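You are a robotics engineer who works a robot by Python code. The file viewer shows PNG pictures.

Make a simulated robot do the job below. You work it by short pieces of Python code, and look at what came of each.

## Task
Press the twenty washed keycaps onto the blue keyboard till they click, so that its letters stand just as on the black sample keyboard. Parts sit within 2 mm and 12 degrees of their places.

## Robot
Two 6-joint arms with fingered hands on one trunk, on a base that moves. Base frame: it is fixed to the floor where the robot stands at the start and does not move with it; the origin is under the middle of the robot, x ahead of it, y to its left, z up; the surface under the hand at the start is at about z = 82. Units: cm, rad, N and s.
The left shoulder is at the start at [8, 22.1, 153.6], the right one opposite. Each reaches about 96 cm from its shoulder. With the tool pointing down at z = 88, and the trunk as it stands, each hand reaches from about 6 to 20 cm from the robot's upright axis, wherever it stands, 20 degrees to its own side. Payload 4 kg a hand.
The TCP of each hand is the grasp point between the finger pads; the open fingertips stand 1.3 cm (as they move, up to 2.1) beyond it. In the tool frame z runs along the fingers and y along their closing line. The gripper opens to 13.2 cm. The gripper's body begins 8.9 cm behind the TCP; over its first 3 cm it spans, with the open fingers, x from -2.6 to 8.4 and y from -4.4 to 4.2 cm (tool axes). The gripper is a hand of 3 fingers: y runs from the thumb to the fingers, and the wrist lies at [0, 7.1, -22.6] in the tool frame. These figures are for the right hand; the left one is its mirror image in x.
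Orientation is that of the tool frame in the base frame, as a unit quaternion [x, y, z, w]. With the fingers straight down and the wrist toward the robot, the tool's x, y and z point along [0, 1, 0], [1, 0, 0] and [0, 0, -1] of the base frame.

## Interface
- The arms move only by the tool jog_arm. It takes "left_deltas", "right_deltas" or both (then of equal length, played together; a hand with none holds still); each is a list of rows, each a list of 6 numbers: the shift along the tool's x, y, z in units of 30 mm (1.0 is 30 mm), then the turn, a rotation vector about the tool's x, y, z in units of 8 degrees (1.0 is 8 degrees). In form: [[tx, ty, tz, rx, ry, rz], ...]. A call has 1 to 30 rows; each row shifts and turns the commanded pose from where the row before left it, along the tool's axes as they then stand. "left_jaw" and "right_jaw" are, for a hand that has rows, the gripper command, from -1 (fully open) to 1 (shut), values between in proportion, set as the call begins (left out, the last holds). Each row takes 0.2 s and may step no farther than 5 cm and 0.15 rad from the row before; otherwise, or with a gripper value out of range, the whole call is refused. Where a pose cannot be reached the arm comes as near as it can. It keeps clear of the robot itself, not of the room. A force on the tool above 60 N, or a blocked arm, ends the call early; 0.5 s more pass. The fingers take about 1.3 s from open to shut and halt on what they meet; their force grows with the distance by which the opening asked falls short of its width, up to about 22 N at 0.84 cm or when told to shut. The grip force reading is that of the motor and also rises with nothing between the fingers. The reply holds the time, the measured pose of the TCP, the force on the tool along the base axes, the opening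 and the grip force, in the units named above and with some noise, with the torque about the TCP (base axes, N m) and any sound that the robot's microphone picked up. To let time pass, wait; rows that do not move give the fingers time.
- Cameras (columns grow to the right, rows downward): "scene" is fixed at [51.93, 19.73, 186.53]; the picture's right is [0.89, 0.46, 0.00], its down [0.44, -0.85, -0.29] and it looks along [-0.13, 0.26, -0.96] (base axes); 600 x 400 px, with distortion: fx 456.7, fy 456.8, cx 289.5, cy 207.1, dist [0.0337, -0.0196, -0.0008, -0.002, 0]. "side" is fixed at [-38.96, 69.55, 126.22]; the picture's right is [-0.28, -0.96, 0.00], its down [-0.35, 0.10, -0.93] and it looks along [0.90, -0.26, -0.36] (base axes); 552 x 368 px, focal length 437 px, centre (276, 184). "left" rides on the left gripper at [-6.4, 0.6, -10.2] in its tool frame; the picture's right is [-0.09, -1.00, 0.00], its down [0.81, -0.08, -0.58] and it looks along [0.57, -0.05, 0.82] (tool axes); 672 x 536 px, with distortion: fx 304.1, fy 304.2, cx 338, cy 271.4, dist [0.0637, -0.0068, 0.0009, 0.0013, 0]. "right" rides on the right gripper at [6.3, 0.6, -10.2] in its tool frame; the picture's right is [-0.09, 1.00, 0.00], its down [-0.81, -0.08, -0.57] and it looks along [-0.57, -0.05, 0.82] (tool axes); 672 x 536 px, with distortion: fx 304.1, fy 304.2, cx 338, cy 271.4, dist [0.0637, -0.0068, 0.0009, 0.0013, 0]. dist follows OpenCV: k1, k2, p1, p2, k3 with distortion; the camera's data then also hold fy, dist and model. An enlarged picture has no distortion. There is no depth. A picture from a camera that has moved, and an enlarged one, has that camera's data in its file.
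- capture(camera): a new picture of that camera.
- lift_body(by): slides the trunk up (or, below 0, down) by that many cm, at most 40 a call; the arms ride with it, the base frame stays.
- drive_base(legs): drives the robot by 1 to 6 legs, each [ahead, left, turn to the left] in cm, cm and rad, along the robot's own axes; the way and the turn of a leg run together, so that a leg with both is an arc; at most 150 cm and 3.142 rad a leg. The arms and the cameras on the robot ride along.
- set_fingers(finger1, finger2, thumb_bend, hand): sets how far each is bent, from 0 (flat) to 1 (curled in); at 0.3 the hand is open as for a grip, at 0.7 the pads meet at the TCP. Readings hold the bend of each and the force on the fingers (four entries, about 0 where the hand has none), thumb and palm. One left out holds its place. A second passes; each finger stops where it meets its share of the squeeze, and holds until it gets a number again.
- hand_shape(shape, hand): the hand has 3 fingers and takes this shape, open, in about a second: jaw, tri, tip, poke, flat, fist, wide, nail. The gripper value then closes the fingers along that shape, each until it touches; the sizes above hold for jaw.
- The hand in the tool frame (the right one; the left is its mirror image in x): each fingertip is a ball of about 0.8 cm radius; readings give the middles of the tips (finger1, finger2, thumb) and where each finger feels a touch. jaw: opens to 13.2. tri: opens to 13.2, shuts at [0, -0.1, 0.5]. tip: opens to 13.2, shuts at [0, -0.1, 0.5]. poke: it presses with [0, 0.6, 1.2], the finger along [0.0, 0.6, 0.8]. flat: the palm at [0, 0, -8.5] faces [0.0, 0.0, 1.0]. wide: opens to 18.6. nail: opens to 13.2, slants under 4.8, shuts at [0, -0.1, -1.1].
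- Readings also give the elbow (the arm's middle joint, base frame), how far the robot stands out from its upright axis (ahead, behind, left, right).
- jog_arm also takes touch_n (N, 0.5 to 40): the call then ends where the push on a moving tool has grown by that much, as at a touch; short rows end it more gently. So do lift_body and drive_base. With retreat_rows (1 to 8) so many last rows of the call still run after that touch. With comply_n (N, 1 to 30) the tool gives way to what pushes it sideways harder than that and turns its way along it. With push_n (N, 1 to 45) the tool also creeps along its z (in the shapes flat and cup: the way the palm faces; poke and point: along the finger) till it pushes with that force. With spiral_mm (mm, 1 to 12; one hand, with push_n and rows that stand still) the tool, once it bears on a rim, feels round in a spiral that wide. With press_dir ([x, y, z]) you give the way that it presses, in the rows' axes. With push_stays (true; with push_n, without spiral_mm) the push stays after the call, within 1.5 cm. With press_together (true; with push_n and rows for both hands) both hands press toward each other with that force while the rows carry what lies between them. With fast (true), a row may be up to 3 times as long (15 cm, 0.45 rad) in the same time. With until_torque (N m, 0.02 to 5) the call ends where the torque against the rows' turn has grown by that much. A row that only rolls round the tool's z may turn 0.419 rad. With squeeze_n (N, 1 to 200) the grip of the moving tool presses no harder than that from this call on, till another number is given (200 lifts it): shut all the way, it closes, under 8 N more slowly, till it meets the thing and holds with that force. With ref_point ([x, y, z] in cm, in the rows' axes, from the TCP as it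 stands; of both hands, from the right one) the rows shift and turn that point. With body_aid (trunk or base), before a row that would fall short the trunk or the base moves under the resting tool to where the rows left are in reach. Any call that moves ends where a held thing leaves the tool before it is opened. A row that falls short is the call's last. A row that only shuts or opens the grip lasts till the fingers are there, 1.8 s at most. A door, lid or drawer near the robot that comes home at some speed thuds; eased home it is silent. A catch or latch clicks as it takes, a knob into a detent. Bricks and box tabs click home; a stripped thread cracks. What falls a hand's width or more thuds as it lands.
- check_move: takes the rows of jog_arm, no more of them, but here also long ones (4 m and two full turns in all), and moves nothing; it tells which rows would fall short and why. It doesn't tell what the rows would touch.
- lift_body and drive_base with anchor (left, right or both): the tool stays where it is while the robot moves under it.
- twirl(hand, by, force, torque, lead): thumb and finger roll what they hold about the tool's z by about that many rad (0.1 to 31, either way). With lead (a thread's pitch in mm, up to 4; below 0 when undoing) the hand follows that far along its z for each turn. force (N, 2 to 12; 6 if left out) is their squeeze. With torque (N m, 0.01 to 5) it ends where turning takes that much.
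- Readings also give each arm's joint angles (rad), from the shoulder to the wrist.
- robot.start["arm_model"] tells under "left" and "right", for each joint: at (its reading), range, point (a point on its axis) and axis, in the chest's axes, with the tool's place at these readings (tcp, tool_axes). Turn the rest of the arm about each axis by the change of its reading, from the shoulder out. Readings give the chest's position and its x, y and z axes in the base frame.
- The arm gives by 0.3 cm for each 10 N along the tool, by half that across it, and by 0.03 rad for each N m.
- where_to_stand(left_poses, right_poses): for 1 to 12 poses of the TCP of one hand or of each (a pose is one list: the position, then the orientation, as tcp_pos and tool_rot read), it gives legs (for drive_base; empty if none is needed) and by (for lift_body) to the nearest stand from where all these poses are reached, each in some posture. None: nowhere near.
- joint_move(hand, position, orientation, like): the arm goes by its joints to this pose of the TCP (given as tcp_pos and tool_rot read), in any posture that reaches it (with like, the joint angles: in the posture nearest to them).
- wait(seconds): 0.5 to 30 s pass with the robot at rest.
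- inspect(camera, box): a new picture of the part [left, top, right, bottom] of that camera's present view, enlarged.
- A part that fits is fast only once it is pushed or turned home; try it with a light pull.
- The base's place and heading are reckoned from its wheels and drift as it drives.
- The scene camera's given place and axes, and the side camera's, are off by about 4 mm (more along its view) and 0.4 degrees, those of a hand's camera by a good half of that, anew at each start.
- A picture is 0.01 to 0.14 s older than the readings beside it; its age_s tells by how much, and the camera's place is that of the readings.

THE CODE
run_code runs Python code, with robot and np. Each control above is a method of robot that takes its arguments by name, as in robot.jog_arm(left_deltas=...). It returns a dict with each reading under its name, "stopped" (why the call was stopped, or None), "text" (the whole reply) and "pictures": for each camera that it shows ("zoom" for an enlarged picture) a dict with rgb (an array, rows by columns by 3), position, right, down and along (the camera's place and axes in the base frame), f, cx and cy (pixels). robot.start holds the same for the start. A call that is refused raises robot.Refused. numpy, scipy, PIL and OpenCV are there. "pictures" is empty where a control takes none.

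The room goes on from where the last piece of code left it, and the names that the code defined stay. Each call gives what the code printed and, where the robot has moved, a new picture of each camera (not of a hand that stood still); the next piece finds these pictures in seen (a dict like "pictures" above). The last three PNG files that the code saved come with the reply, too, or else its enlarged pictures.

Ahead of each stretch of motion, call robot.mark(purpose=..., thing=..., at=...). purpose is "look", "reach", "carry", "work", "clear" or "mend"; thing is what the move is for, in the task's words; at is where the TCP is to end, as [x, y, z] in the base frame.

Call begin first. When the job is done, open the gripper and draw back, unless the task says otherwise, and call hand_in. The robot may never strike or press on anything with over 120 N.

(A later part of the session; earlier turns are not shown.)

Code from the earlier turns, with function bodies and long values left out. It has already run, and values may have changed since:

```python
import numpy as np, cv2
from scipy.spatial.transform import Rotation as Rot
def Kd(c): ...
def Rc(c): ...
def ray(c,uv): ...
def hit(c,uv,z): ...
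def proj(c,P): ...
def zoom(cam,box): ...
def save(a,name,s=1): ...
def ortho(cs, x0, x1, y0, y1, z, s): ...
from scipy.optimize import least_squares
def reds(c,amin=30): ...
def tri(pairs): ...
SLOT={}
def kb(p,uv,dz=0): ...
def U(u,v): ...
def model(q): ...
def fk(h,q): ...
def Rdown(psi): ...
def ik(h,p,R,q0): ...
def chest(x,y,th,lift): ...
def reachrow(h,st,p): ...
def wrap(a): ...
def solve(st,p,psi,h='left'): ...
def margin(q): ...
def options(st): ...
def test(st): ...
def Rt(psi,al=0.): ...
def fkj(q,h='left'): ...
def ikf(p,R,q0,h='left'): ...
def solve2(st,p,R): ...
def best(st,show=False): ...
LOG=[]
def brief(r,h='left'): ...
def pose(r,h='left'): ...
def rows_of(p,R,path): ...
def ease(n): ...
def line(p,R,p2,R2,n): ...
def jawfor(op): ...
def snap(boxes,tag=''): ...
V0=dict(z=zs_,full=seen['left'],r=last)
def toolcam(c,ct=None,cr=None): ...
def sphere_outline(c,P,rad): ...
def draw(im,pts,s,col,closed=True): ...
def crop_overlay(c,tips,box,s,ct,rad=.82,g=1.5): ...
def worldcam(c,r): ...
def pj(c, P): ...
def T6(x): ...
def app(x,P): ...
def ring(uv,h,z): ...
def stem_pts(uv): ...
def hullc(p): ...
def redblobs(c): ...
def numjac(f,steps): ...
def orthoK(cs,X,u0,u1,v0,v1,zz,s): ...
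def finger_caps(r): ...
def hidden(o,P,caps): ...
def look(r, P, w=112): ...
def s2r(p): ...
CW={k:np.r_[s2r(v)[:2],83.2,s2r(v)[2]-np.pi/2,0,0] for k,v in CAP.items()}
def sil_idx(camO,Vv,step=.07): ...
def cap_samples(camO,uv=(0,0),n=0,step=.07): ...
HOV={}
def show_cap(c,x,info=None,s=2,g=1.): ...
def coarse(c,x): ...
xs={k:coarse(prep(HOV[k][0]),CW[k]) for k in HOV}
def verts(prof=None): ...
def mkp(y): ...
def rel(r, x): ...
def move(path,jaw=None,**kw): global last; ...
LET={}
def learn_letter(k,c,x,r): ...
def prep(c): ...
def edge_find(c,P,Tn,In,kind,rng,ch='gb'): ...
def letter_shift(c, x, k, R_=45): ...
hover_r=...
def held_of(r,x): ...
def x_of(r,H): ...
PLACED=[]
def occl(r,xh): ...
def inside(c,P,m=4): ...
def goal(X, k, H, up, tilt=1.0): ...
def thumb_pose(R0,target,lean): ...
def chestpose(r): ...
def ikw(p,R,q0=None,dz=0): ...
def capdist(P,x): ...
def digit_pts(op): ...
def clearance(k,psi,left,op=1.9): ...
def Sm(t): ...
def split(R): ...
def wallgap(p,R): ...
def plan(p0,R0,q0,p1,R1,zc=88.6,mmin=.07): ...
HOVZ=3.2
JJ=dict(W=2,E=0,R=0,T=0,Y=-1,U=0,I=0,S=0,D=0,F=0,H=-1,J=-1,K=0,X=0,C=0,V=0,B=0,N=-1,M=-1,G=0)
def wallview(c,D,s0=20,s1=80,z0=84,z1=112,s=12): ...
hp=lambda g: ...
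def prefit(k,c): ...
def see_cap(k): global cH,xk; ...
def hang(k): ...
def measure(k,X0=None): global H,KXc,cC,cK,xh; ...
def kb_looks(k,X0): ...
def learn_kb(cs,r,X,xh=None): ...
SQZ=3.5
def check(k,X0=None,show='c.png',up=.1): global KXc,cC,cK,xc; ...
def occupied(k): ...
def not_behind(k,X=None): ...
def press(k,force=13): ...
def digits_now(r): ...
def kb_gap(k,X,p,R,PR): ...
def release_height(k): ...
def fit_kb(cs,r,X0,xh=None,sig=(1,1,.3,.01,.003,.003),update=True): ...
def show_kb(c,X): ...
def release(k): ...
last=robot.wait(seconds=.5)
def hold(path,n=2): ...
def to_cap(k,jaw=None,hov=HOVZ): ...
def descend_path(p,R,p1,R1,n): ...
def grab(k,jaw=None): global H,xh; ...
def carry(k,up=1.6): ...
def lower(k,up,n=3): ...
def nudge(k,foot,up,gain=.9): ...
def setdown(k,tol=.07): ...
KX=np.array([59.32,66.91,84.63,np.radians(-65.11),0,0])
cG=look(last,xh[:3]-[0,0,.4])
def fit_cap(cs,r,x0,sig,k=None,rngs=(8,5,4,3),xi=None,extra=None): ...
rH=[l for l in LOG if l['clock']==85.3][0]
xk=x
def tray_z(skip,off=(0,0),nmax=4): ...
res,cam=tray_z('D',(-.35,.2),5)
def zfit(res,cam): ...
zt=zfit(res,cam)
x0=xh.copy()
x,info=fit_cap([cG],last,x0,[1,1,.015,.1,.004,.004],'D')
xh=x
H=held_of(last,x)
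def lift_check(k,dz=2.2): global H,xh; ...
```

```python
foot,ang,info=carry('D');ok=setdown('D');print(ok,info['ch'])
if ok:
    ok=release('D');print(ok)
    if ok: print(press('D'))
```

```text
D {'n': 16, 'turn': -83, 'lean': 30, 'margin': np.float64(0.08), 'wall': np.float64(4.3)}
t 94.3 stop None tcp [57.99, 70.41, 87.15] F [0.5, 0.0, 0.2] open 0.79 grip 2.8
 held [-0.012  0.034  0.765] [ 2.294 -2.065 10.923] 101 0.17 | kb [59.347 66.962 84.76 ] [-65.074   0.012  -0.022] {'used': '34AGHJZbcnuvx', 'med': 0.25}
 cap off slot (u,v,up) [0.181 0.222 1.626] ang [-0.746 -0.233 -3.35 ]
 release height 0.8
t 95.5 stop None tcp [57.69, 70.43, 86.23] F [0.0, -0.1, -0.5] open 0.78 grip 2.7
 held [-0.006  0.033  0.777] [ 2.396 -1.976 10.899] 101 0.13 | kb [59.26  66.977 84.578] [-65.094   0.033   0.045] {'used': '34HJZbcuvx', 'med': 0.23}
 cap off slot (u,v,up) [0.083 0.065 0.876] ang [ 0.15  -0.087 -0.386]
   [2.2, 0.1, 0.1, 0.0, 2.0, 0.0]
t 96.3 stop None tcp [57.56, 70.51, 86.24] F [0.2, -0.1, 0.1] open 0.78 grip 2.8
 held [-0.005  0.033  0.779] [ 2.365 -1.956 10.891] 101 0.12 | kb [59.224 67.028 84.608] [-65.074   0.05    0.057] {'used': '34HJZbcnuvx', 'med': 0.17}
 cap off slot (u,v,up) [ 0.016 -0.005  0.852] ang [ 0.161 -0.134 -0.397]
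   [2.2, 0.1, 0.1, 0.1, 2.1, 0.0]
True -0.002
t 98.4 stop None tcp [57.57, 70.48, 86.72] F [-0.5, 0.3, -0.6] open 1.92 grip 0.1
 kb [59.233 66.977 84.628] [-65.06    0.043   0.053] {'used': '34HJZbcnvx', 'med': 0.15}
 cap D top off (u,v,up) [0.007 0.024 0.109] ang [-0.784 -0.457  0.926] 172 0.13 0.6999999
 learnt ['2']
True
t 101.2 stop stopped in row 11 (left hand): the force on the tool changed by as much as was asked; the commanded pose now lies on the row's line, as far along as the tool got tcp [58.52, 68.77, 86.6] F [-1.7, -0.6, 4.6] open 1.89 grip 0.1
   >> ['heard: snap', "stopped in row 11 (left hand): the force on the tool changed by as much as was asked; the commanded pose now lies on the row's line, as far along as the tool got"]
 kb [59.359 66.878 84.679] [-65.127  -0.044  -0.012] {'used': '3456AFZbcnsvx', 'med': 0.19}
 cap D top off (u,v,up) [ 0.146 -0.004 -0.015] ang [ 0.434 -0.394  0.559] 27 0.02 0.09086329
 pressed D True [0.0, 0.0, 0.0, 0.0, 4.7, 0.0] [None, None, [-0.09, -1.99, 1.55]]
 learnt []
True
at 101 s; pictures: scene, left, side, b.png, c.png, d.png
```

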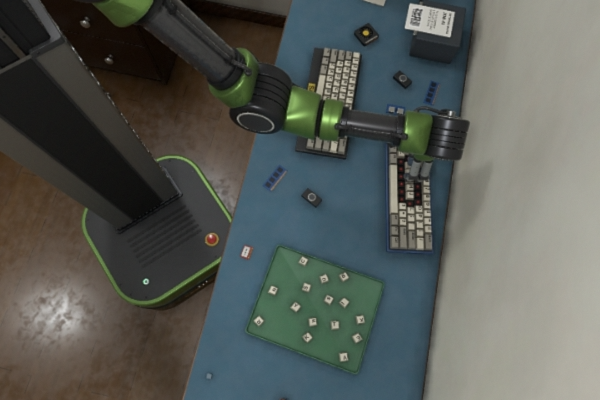

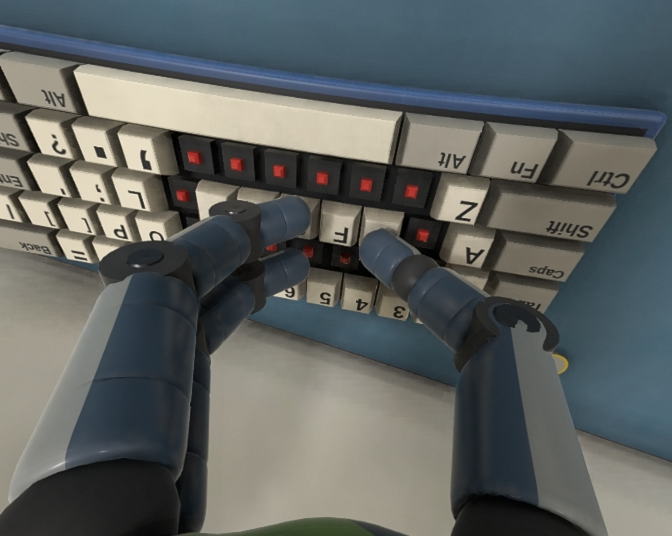

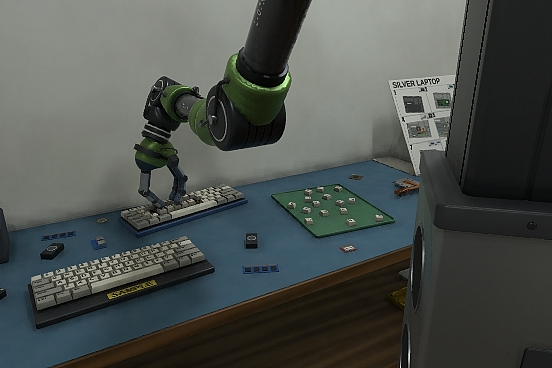

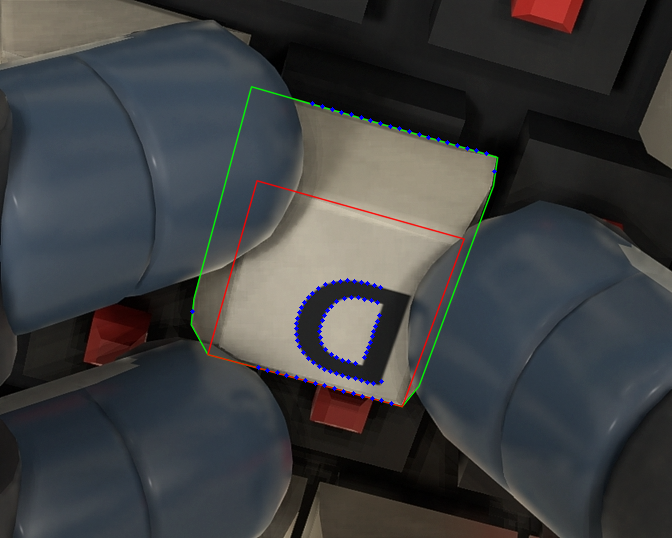

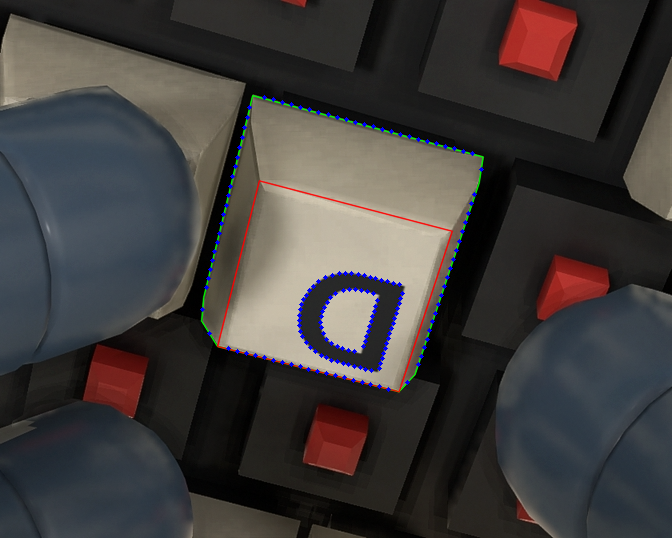

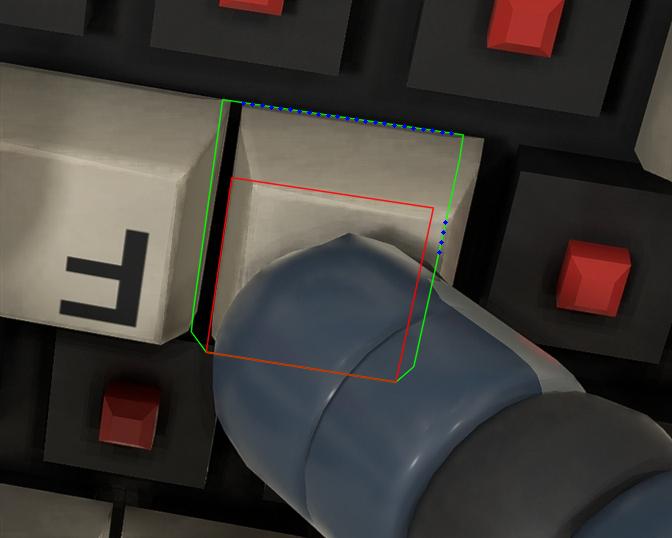

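```python
_ls=letter_shift
def letter_shift(c,x,k,R_=45):
    x2,s=_ls(c,x,k,R_);return (x2 if s>.3 else np.array(x,float)),s
GRIP=np.array([.035,-.02,.63]);GZ=.63;FF=np.array([.01,-.02,0])
def prefit(k,c):
    x=coarse(c,CW[k]);return fit_cap([c],last,CW[k],[1,1,.15,.1,.004,.004],None,rngs=(6,5,4,3),xi=x)
def grab(k,jaw=None):
    global H,xh
    j=JJ[k];p,R=pose(last);R1=Rdown(xk[3]+j*np.pi/2);p1=xk[:3]-R1@(GRIP+FF)
    move(hold(descend_path(p,R,p1,R1,4),2),jaw=jaw,touch_n=4);assert last['stopped'] is None
    c=look(last,xk[:3]-[0,0,.4]);x,info=fit_cap([c],last,xk,[1,1,.15,.1,.005,.005],k);h=held_of(last,x);err=h[0]-GRIP
    print(' around',err,info['n'],round(info['med'],2),info['ch'],last['left_finger forces']);assert np.abs(err).max()<.35 and info['n']>50
    if abs(err[0])>.06 or abs(err[1])>.17 or err[2]>.06 or err[2]<-.08:
        p,R=pose(last);move(hold([(p+R@err*[.85,.85,.9],R)],2))
        c=look(last,x[:3]-[0,0,.4]);x,info=fit_cap([c],last,x,[1,1,.1,.1,.005,.005],k);print(' around',held_of(last,x)[0]-GRIP)
    h=held_of(last,x)
    move([pose(last)],jaw=1.0,squeeze_n=SQZ)
    x=x_of(last,h);c=look(last,x[:3]-[0,0,.4]);xh,info=fit_cap([c],last,x,[1,1,.02,.1,.02,.02],k);H=held_of(last,xh)
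    print(' gripped',H[0],hang(k),info['n'],round(info['med'],2),last['left_finger forces'],last.get('left_touch'))
    save(show_cap(c,xh,info,s=1,g=1.3),'a.png')
    ff=last['left_finger forces'];assert min(ff[0],ff[1])>.4 and ff[4]>1.2 and np.abs(hang(k)).max()<7 and H[0][2]<.73
def measure(k,X0=None):
    global H,KXc,xh,cC,cK
    X0=KX if X0 is None else X0
    x0=x_of(last,H);cC=look(last,x0[:3]-[0,0,.4]);xh,info=fit_cap([cC],last,x0,[1,1,.06,.1,.05,.05],k,rngs=(10,7,5,4,3),extra=not_behind(k,X0));H=held_of(last,xh)
    cK=kb_looks(k,X0)
    KXc,ik_=fit_kb(cK,last,X0,xh)
    t,Rk=T6(KXc);foot=Rk.T@(app(xh,[0,0,-.8])[0]-t)-[*SLOT[k],-.8]
    ang=np.degrees(Rot.from_matrix(Rk.T@T6(xh)[1]).as_rotvec())
    print(' held',H[0],hang(k),info['n'],round(info['med'],2),info['ch'],'| kb',KXc[:3],np.degrees(KXc[3:]),ik_)
    print(' cap off slot (u,v,up)',foot,'ang',ang)
    assert ik_['med']<1 and len(ik_['used'])>=4 and np.linalg.norm(KXc[:3]-KX[:3])<.6
    return foot,ang,info
def finish(k):
    foot,ang,info=carry(k);assert info['n']>35 and info['med']<.5
    assert setdown(k),'not centred'
    assert release(k),'not on its stem'
    assert press(k),'no snap'
    print('DONE',k,PLACED)
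info=to_cap('S');assert info['med']<.3
grab('S')
```

```text
S {'n': 24, 'turn': 165, 'lean': 32, 'margin': np.float64(0.08), 'wall': np.float64(4.9)}
t 106.6 stop None tcp [49.2, 32.95, 86.36] F [-0.3, -0.1, 0.3] open 2.01 grip 0.0
 cap [49.077 33.023 83.335 -4.54  -0.    -0.001] vs map [-0.194 -0.025  0.07  -0.003 -0.    -0.001] 75 0.06 letter pts 81
t 108.8 stop None tcp [49.06, 33.03, 83.93] F [-0.2, -0.4, 0.3] open 2.01 grip 0.0
 around [ 0.034 -0.122 -0.005] 143 0.11 -0.012 [0.3, 0.0, 0.1, 0.0, 0.1, 0.0]
t 109.8 stop None tcp [49.08, 33.05, 83.95] F [-0.9, -0.4, 1.2] open 0.94 grip 3.0
 gripped [ 0.08  -0.071  0.619] [ 0.3   -0.429  1.829] 85 0.11 [2.0, 1.4, 0.0, 0.0, 3.0, 0.1] [[-0.82, 0.85, 0.88], [0.78, 0.87, 0.78], [0.0, -0.74, 0.65]]
at 110 s; pictures: scene, left, side, a.png
```

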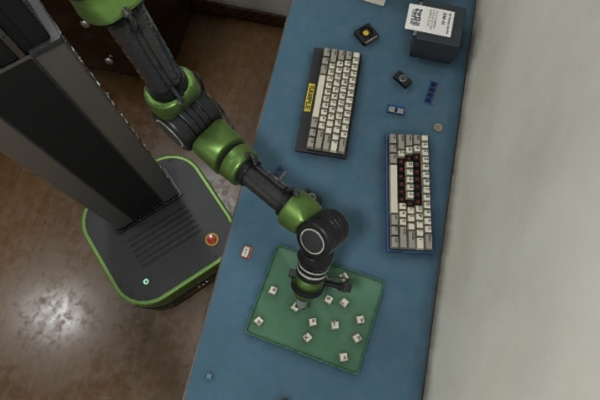

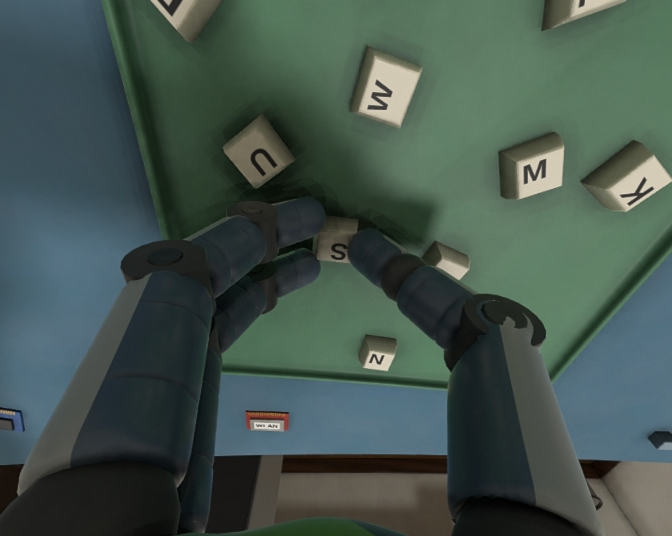

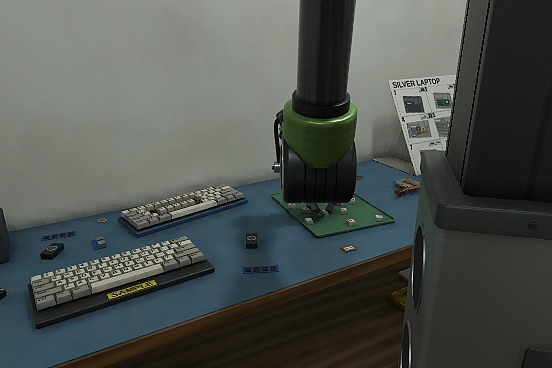

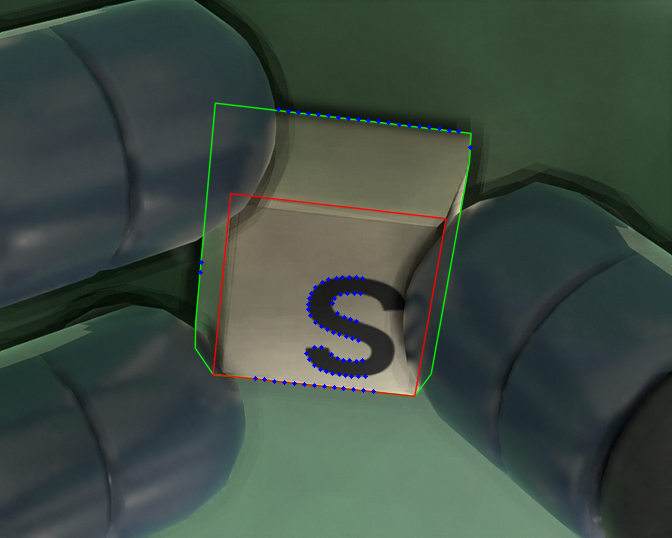

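```python
finish('S')
```

```text
S {'n': 26, 'turn': -163, 'lean': 34, 'margin': np.float64(0.1), 'wall': np.float64(5.0)}
t 116.1 stop None tcp [57.17, 72.24, 86.92] F [-0.3, 0.2, -0.3] open 0.86 grip 3.5
 held [ 0.055 -0.046  0.67 ] [ 2.598 -1.07   1.599] 79 0.11 0.004 | kb [59.34  67.071 84.544] [-65.106  -0.075   0.008] {'used': '23AGHZbcvx', 'med': 0.19}
 cap off slot (u,v,up) [0.033 0.257 1.715] ang [-0.67   2.563  0.226]
 release height 1.02
t 117.3 stop None tcp [56.68, 71.93, 86.23] F [0.3, 0.0, -0.4] open 0.86 grip 3.9
 held [ 0.064 -0.046  0.687] [ 2.595 -0.986  1.742] 79 0.1 -0.0 | kb [59.27  66.836 84.514] [-65.115   0.033   0.082] {'used': '23GHZbcvx', 'med': 0.2}
 cap off slot (u,v,up) [-0.017 -0.119  1.027] ang [ 0.393  0.136 -0.239]
   [1.9, 1.6, 0.0, 0.1, 3.2, 0.0]
t 118.1 stop None tcp [56.88, 72.02, 86.38] F [0.9, -0.3, 0.1] open 0.86 grip 3.7
 held [ 0.066 -0.046  0.69 ] [ 2.618 -0.983  1.737] 79 0.08 -0.001 | kb [59.343 66.885 84.69 ] [-65.115   0.025   0.087] {'used': '23GHZbcvx', 'med': 0.15}
 cap off slot (u,v,up) [-0.001  0.016  0.998] ang [ 0.391  0.168 -0.234]
   [1.9, 1.6, 0.0, 0.1, 3.2, 0.0]
t 120.0 stop None tcp [56.84, 72.19, 86.77] F [-0.4, -0.7, -0.1] open 1.97 grip 0.1
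 kb [59.332 67.031 84.615] [-65.13    0.019   0.052] {'used': '234HZbcvx', 'med': 0.11}
 cap S top off (u,v,up) [0.023 0.004 0.131] ang [-0.438  0.226 -0.845] 156 0.05 0.6999999
 learnt []
t 122.9 stop stopped in row 11 (left hand): the force on the tool changed by as much as was asked; the commanded pose now lies on the row's line, as far along as the tool got tcp [57.62, 70.61, 86.41] F [-1.6, -1.2, 5.6] open 1.95 grip 0.0
   >> ['heard: snap', "stopped in row 11 (left hand): the force on the tool changed by as much as was asked; the commanded pose now lies on the row's line, as far along as the tool got"]
 kb [59.277 67.065 84.498] [-65.036  -0.1     0.057] {'used': '2345ADFZbcvx', 'med': 0.15}
 cap S top off (u,v,up) [-0.01  -0.003 -0.015] ang [-0.108 -0.187 -0.601] 40 0.04 0.09842842
 pressed S True [0.0, 0.0, 0.1, 0.0, 5.7, 0.0] [None, None, [-0.15, -2.03, 1.47]]
 learnt []
DONE S ['G', 'H', 'J', 'F', 'D', 'S']
at 123 s; pictures: scene, left, side, b.png, c.png, d.png
```

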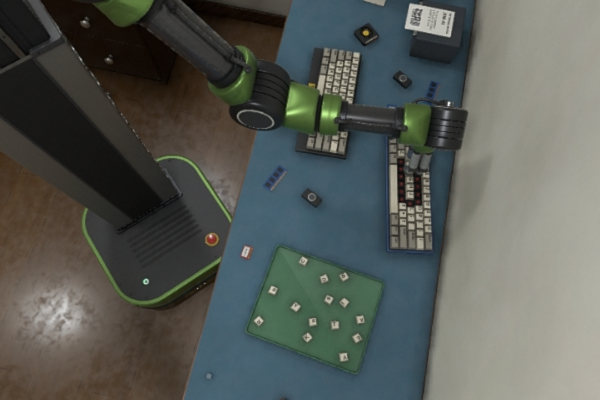

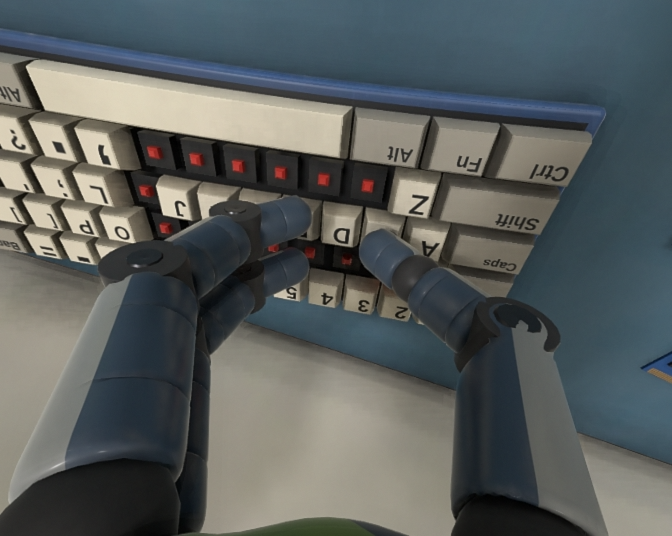

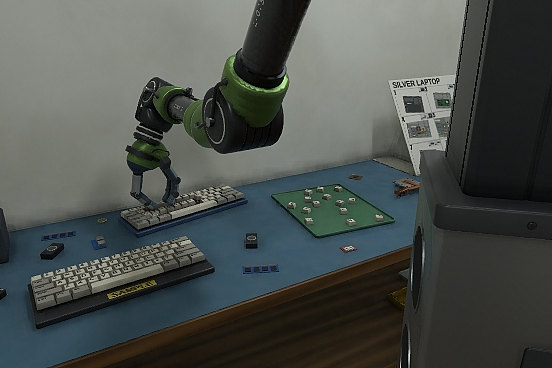

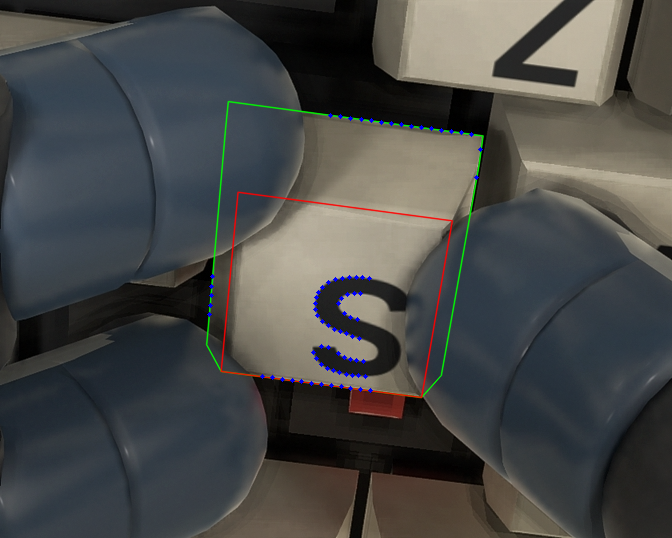

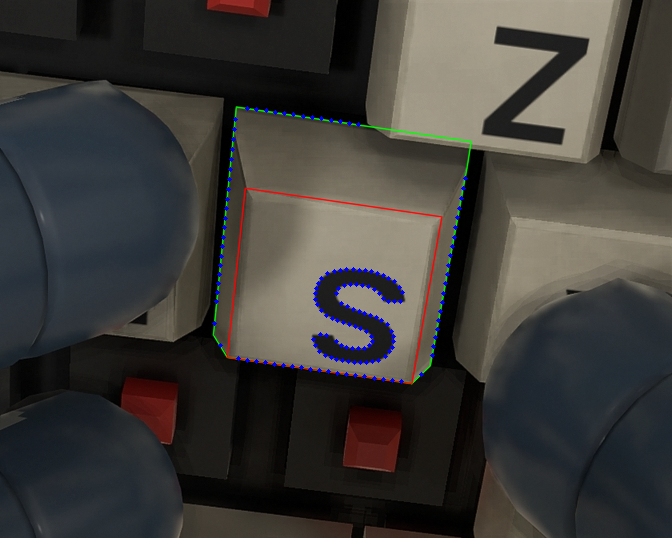

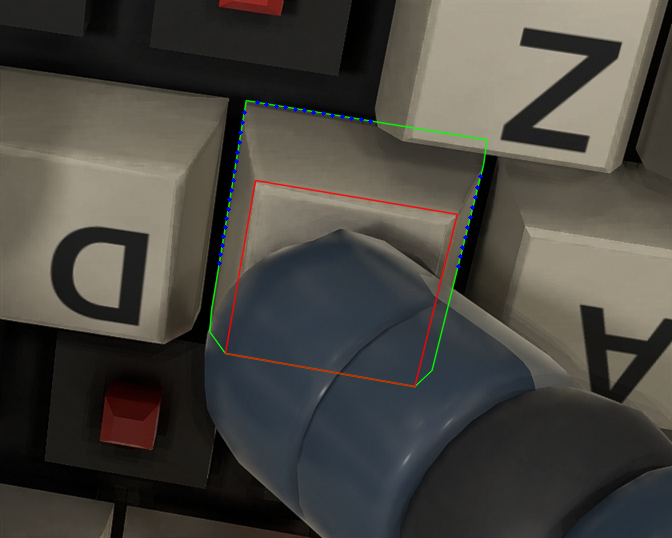

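```python
GRIP=np.array([.06,-.04,.63]);FF=np.array([0,0,0.])
def carry(k,up=1.65):
    p,R=pose(last);Hp=(H[0]+[0,0,.04],Rot.from_rotvec(np.radians([2.2,-.7,0])).as_matrix()@H[1]);p1,R1=goal(KX,k,Hp,up)
    path,inf=plan(p,R,last['left_joint angles'],p1,R1,zc=88.8);print(k,inf)
    assert inf['wall']>.6 and len(path)<=30
    t=robot.check_move(left_deltas=rows_of(p,R,path))['text'];assert t.startswith('every row'),t
    robot.mark(purpose='carry',thing='keycap '+k,at=goal(KX,k,Hp,.95)[0].round(2).tolist())
    move(hold(path,2));assert last['stopped'] is None
    out=measure(k);save(show_cap(cC,xh,out[2],s=1,g=1.1),'b.png');return out
info=to_cap('M');assert info['med']<.3
grab('M',jaw=jawfor(1.65));finish('M')
```

```text
M {'n': 13, 'turn': -79, 'lean': 0, 'margin': np.float64(0.29), 'wall': np.float64(5.4)}
t 126.8 stop None tcp [53.72, 26.8, 86.81] F [-0.4, -0.3, 0.0] open 1.97 grip 0.1
 cap [53.731 27.076 83.375 -0.952  0.    -0.001] vs map [-0.158  0.067  0.11  -0.     0.    -0.001] 86 0.03 letter pts 96
t 128.6 stop None tcp [53.84, 27.11, 83.89] F [0.1, 0.4, 1.3] open 1.78 grip 0.1
 around [-0.002  0.09  -0.08 ] 147 0.11 -0.001 [0.0, 0.1, 0.0, 0.1, 0.9, 0.0]
t 129.7 stop None tcp [53.84, 27.1, 83.89] F [0.5, 0.6, 0.7] open 1.17 grip 3.2
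 gripped [ 0.062 -0.073  0.54 ] [ 1.381 -0.574 -0.649] 118 0.12 [1.7, 1.5, 0.1, 0.0, 3.6, 0.0] [[-0.84, 0.82, 0.79], [0.81, 0.86, 0.85], [0.01, -0.67, 0.6]]
M {'n': 13, 'turn': -11, 'lean': 0, 'margin': np.float64(0.11), 'wall': np.float64(5.5)}
t 133.0 stop None tcp [59.45, 61.93, 86.85] F [-0.4, 0.3, 0.0] open 1.08 grip 3.5
 held [ 0.05  -0.027  0.584] [ 3.392 -0.852 -1.356] 121 0.1 0.002 | kb [59.293 66.779 84.614] [-65.146  -0.085  -0.027] {'used': '.67?GHJbintuy', 'med': 0.41}
 cap off slot (u,v,up) [-0.228 -0.     1.645] ang [-0.016 -0.27   1.008]
 release height 1.12
t 134.1 stop None tcp [59.67, 61.65, 86.29] F [0.7, 0.1, 0.1] open 1.08 grip 3.7
 held [ 0.053 -0.026  0.591] [ 3.527 -0.839 -1.36 ] 122 0.1 0.001 | kb [59.434 66.761 84.574] [-65.113  -0.098  -0.017] {'used': '.7?GHJbintuy', 'med': 0.37}
 cap off slot (u,v,up) [ 0.044 -0.043  1.117] ang [ 0.055 -0.206 -0.103]
   [1.2, 1.4, 0.0, 0.0, 2.8, 0.1]
t 136.9 stop None tcp [59.52, 61.57, 86.85] F [-0.1, 0.7, -0.5] open 1.93 grip 0.0
 kb [59.377 66.748 84.637] [-65.197  -0.095   0.022] {'used': ',.7?GHJLbintuy', 'med': 0.38}
 cap M top off (u,v,up) [ 0.03  -0.024  0.109] ang [0.557 0.379 0.602] 180 0.08 0.69999987
 learnt ['8']
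t 139.7 stop stopped in row 11 (left hand): the force on the tool changed by as much as was asked; the commanded pose now lies on the row's line, as far along as the tool got tcp [58.36, 60.98, 86.37] F [-2.2, 0.7, 4.8] open 1.98 grip 0.0
   >> ['heard: snap', "stopped in row 11 (left hand): the force on the tool changed by as much as was asked; the commanded pose now lies on the row's line, as far along as the tool got"]
 kb [59.404 66.773 84.553] [-65.083  -0.081  -0.062] {'used': '.78?GHJbintuy', 'med': 0.28}
 cap M top off (u,v,up) [-0.008  0.011  0.021] ang [-0.356  0.726  0.338] 61 0.03 0.18385643
 pressed M True [0.1, 0.0, 0.0, 0.0, 4.9, 0.0] [None, None, [0.13, -1.79, 1.45]]
 learnt []
DONE M ['G', 'H', 'J', 'F', 'D', 'S', 'M']
at 140 s; pictures: scene, left, side, b.png, c.png, d.png
```

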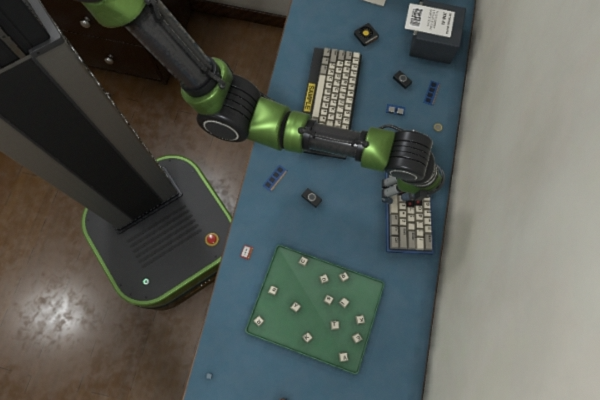

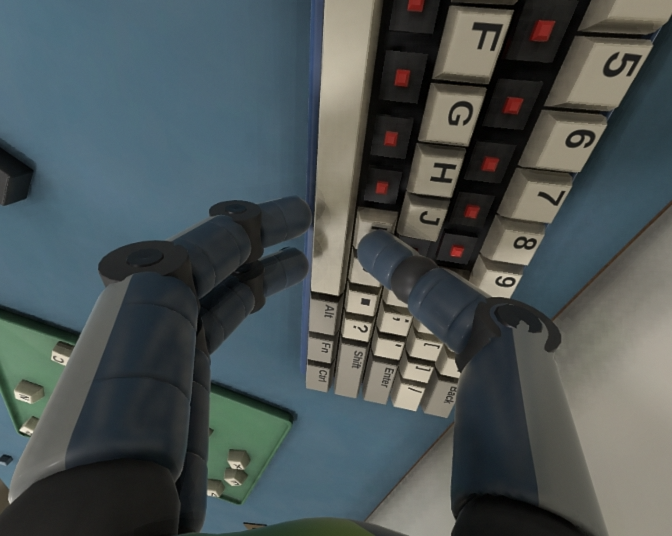

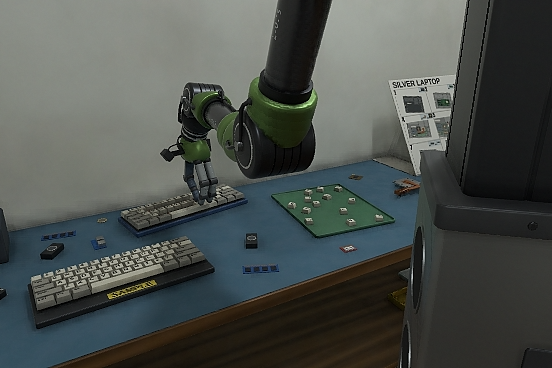

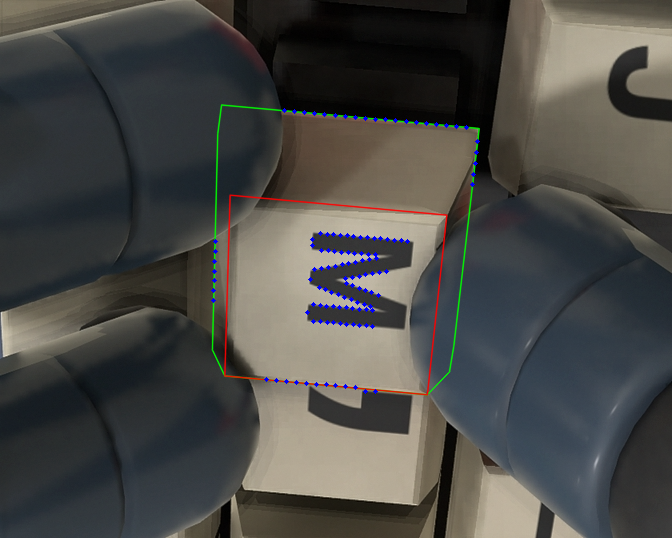

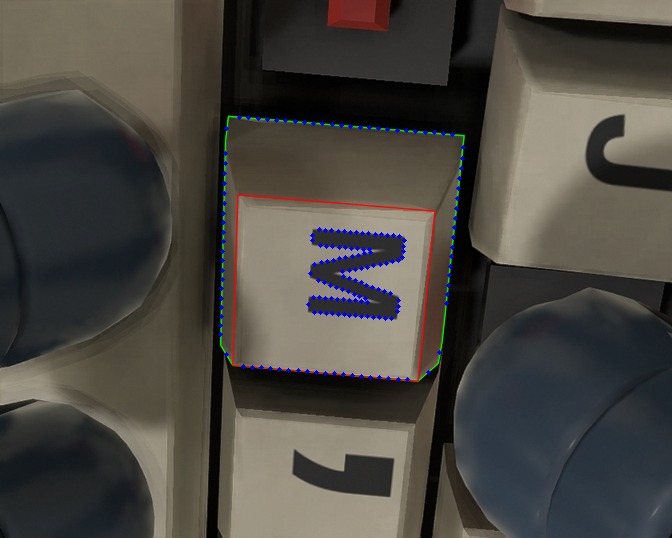

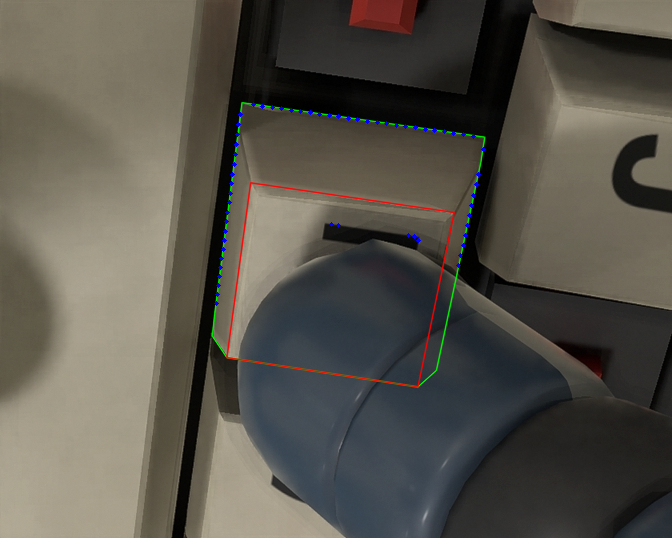

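```python
def to_cap(k,jaw=None,hov=HOVZ):
    j=JJ[k];p,R=pose(last);R1=Rdown(CW[k][3]+j*np.pi/2);p1=CW[k][:3]+[0,0,hov]
    path,inf=plan(p,R,last['left_joint angles'],p1,R1);print(k,inf)
    assert inf['wall']>.6 and len(path)<=30
    t=robot.check_move(left_deltas=rows_of(p,R,path))['text'];assert t.startswith('every row'),t
    robot.mark(purpose='reach',thing='keycap '+k,at=(CW[k][:3]+[0,0,GZ]).round(2).tolist())
    move(hold(path,2),jaw=jaw);assert last['stopped'] is None
    info=see_cap(k);assert info['med']<.3 and info['n']>50;return info
to_cap('K');grab('K');finish('K')
```

```text
K {'n': 31, 'turn': 222, 'lean': 32, 'margin': np.float64(0.08), 'wall': np.float64(6.6)}
Traceback (most recent call last):
  File "code66", line 10, in <module>
    to_cap('K');grab('K');finish('K')
    ~~~~~~^^^^^
  File "code66", line 5, in to_cap
    assert inf['wall']>.6 and len(path)<=30
           ^^^^^^^^^^^^^^^^^^^^^^^^^^^^^^^^
AssertionError
at 140 s; pictures: none, as the robot has not moved
```

```python
to_cap('N');grab('N');finish('N')
```

```text
N {'n': 11, 'turn': -21, 'lean': 0, 'margin': np.float64(0.12), 'wall': np.float64(6.6)}
t 143.5 stop None tcp [42.77, 29.1, 86.35] F [0.2, 0.6, 0.5] open 1.96 grip 0.1
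 cap [42.793 29.035 83.181 -1.509  0.     0.   ] vs map [-0.147  0.067 -0.084 -0.011  0.     0.   ] 86 0.06 letter pts 88
t 145.0 stop None tcp [42.85, 29.23, 83.88] F [0.2, 0.1, 0.0] open 1.96 grip 0.0
 around [ 0.093 -0.003 -0.   ] 156 0.11 -0.006 [0.0, 0.1, 0.0, 0.0, 0.0, 0.1]
t 145.7 stop None tcp [42.88, 28.98, 83.89] F [0.7, 0.3, -0.5] open 1.96 grip 0.0
 around [-0.003 -0.031  0.014]
t 146.8 stop None tcp [42.9, 28.98, 83.89] F [0.1, -0.2, 0.3] open 0.94 grip 3.6
 gripped [ 0.052 -0.079  0.638] [ 0.158 -0.65   1.029] 101 0.07 [1.9, 1.6, 0.1, 0.1, 3.7, 0.0] [[-0.82, 0.77, 0.82], [0.72, 0.8, 0.84], [-0.03, -0.74, 0.63]]
N {'n': 13, 'turn': 22, 'lean': 0, 'margin': np.float64(0.11), 'wall': np.float64(6.0)}
t 151.0 stop None tcp [58.72, 63.5, 86.93] F [-0.1, -1.2, 0.0] open 0.79 grip 3.9
 held [ 0.036 -0.049  0.664] [ 1.293 -0.878  1.517] 88 0.08 0.004 | kb [59.354 66.828 84.601] [-65.145  -0.096  -0.089] {'used': ',.5678FGHLPbrtuvy', 'med': 0.27}
 cap off slot (u,v,up) [-0.048 -0.062  1.657] ang [-0.954 -0.272 -0.544]
 release height 0.98
t 152.2 stop None tcp [58.87, 63.45, 86.3] F [-0.5, -0.1, -0.4] open 0.79 grip 3.7
 held [ 0.04  -0.049  0.671] [ 1.355 -0.928  1.507] 90 0.06 0.004 | kb [59.481 66.786 84.585] [-65.232  -0.2    -0.097] {'used': ',.5678FGHLMPbrtvy', 'med': 0.2}
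 cap off slot (u,v,up) [-0.038 -0.022  1.03 ] ang [-0.216  0.327 -0.131]
   [1.8, 1.8, 0.1, 0.0, 3.7, 0.0]
t 154.3 stop None tcp [58.86, 63.48, 86.69] F [-0.2, 0.2, 0.7] open 1.84 grip 0.1
 kb [59.463 66.805 84.597] [-65.172  -0.072   0.011] {'used': ',.567?FGHLMOPbrtvy', 'med': 0.18}
 cap N top off (u,v,up) [-0.033  0.03   0.126] ang [-0.095  0.467 -1.25 ] 174 0.04 0.69999987
 learnt []
t 157.3 stop stopped in row 12 (left hand): the force on the tool changed by as much as was asked; the commanded pose now lies on the row's line, as far along as the tool got tcp [57.54, 62.84, 86.43] F [-2.7, -1.1, 5.4] open 1.73 grip 0.1
   >> ['heard: snap', "stopped in row 12 (left hand): the force on the tool changed by as much as was asked; the commanded pose now lies on the row's line, as far along as the tool got"]
 kb [59.549 66.915 84.553] [-65.207  -0.065  -0.097] {'used': ',.678FGHLPbrtuvy', 'med': 0.23}
 cap N top off (u,v,up) [-0.014  0.011  0.018] ang [-0.382  0.6   -1.271] 50 0.03 0.12757021
 pressed N True [0.1, 0.0, 0.0, 0.0, 5.4, 0.0] [None, None, [-0.17, -1.88, 1.47]]
 learnt []
DONE N ['G', 'H', 'J', 'F', 'D', 'S', 'M', 'N']
at 157 s; pictures: scene, left, side, b.png, c.png, d.png
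```

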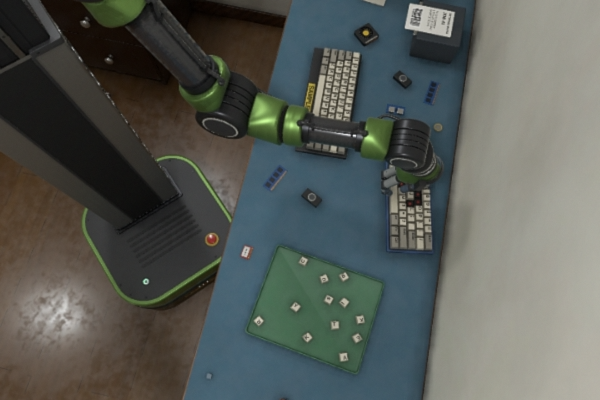

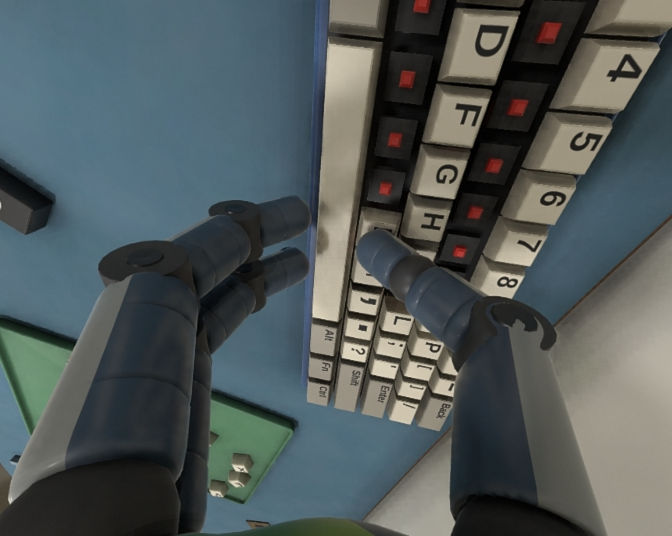

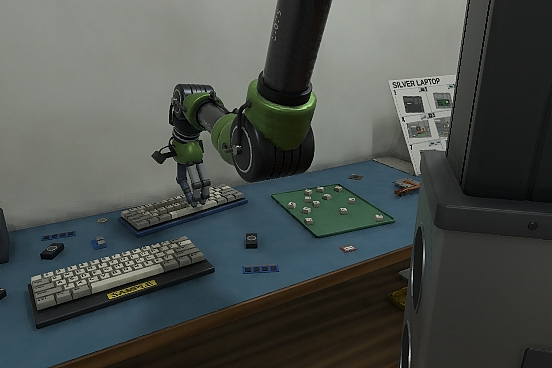

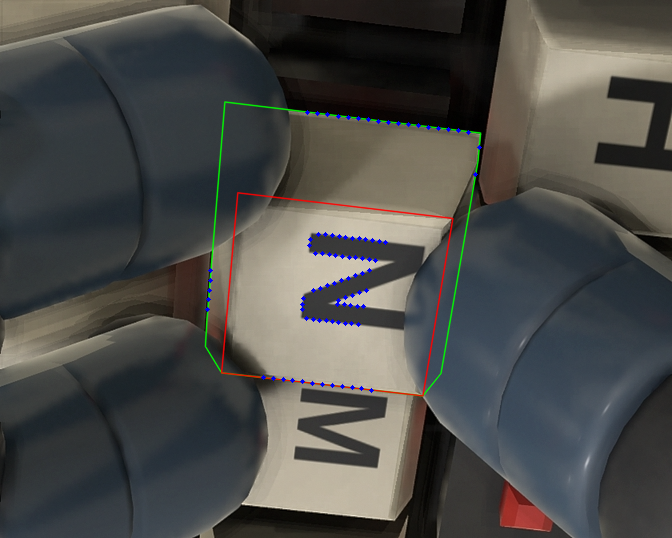

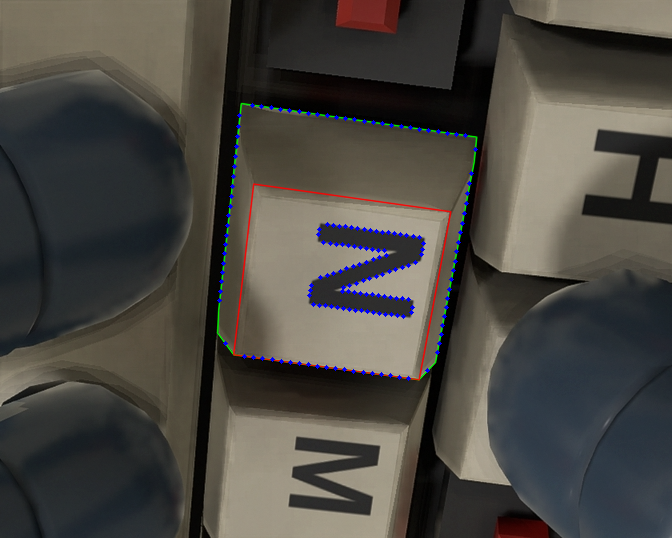

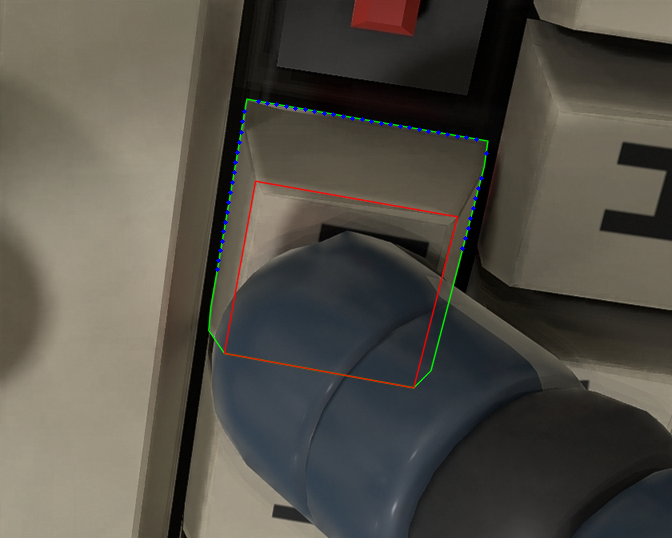

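```python
to_cap('X');grab('X');finish('X')
```

```text
X {'n': 10, 'turn': 13, 'lean': 0, 'margin': np.float64(0.08), 'wall': np.float64(6.9)}
t 160.1 stop None tcp [62.84, 32.09, 86.33] F [-0.7, 0.1, -0.6] open 1.92 grip 0.0
 cap [62.915 32.323 83.186 -2.476  0.    -0.001] vs map [-0.016  0.004 -0.079 -0.001  0.    -0.001] 86 0.07 letter pts 65
t 161.7 stop None tcp [62.92, 32.51, 83.94] F [0.8, -1.0, 1.1] open 1.92 grip 0.0
 around [-0.005  0.087 -0.004] 138 0.09 -0.012 [0.3, 0.1, 0.0, 0.1, 0.0, 0.1]
t 162.7 stop None tcp [62.93, 32.5, 83.94] F [0.9, -1.0, 1.1] open 1.02 grip 3.5
 gripped [ 0.014 -0.11   0.614] [ 0.294 -0.688 -1.054] 81 0.1 [1.5, 1.7, 0.0, 0.0, 3.2, 0.0] [[-0.74, 0.77, 0.82], [0.67, 0.73, 0.76], [-0.06, -0.71, 0.47]]
X {'n': 14, 'turn': 76, 'lean': 0, 'margin': np.float64(0.29), 'wall': np.float64(7.5)}
t 166.1 stop None tcp [55.19, 70.34, 86.8] F [0.4, -0.3, 0.2] open 1.02 grip 3.7
 held [ 0.01  -0.084  0.629] [ 2.526 -1.536 -1.176] 88 0.08 -0.008 | kb [59.192 66.932 84.62 ] [-65.018  -0.028  -0.018] {'used': '234NSw', 'med': 0.25}
 cap off slot (u,v,up) [-0.07  -0.265  1.549] ang [-0.344 -0.055  0.311]
 release height 1.06
t 167.2 stop None tcp [55.53, 70.36, 86.35] F [-0.9, 0.5, 0.2] open 1.02 grip 3.1
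 held [ 0.007 -0.083  0.626] [ 2.59  -1.534 -1.154] 88 0.07 -0.008 | kb [59.234 66.905 84.709] [-65.18    0.018   0.003] {'used': '234DNSw', 'med': 0.22}
 cap off slot (u,v,up) [0.009 0.021 1.012] ang [0.079 0.333 0.354]
   [1.4, 1.4, 0.1, 0.0, 2.9, 0.0]
t 169.1 stop None tcp [55.71, 70.4, 86.78] F [0.1, 0.2, -0.4] open 2.0 grip 0.0
 kb [59.444 67.008 84.647] [-65.152   0.041  -0.023] {'used': '2345DNSew', 'med': 0.24}
 cap X top off (u,v,up) [-0.006  0.04   0.109] ang [-0.597  0.227 -1.384] 127 0.06 0.6999999
 learnt []
t 171.8 stop stopped in row 11 (left hand): the force on the tool changed by as much as was asked; the commanded pose now lies on the row's line, as far along as the tool got tcp [56.33, 68.84, 86.48] F [-1.8, -1.3, 5.4] open 1.81 grip 0.0
   >> ['heard: snap', "stopped in row 11 (left hand): the force on the tool changed by as much as was asked; the commanded pose now lies on the row's line, as far along as the tool got"]
 kb [59.276 66.896 84.574] [-65.185  -0.033  -0.039] {'used': '23456DFZcer', 'med': 0.17}
 cap X top off (u,v,up) [ 0.004 -0.    -0.007] ang [-0.268  0.347 -1.323] 25 0.02 0.04952597
 pressed X True [0.0, 0.0, 0.1, 0.1, 5.3, 0.0] [None, None, [-0.15, -2.03, 1.55]]
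 learnt []
DONE X ['G', 'H', 'J', 'F', 'D', 'S', 'M', 'N', 'X']
at 172 s; pictures: scene, left, side, b.png, c.png, d.png
```

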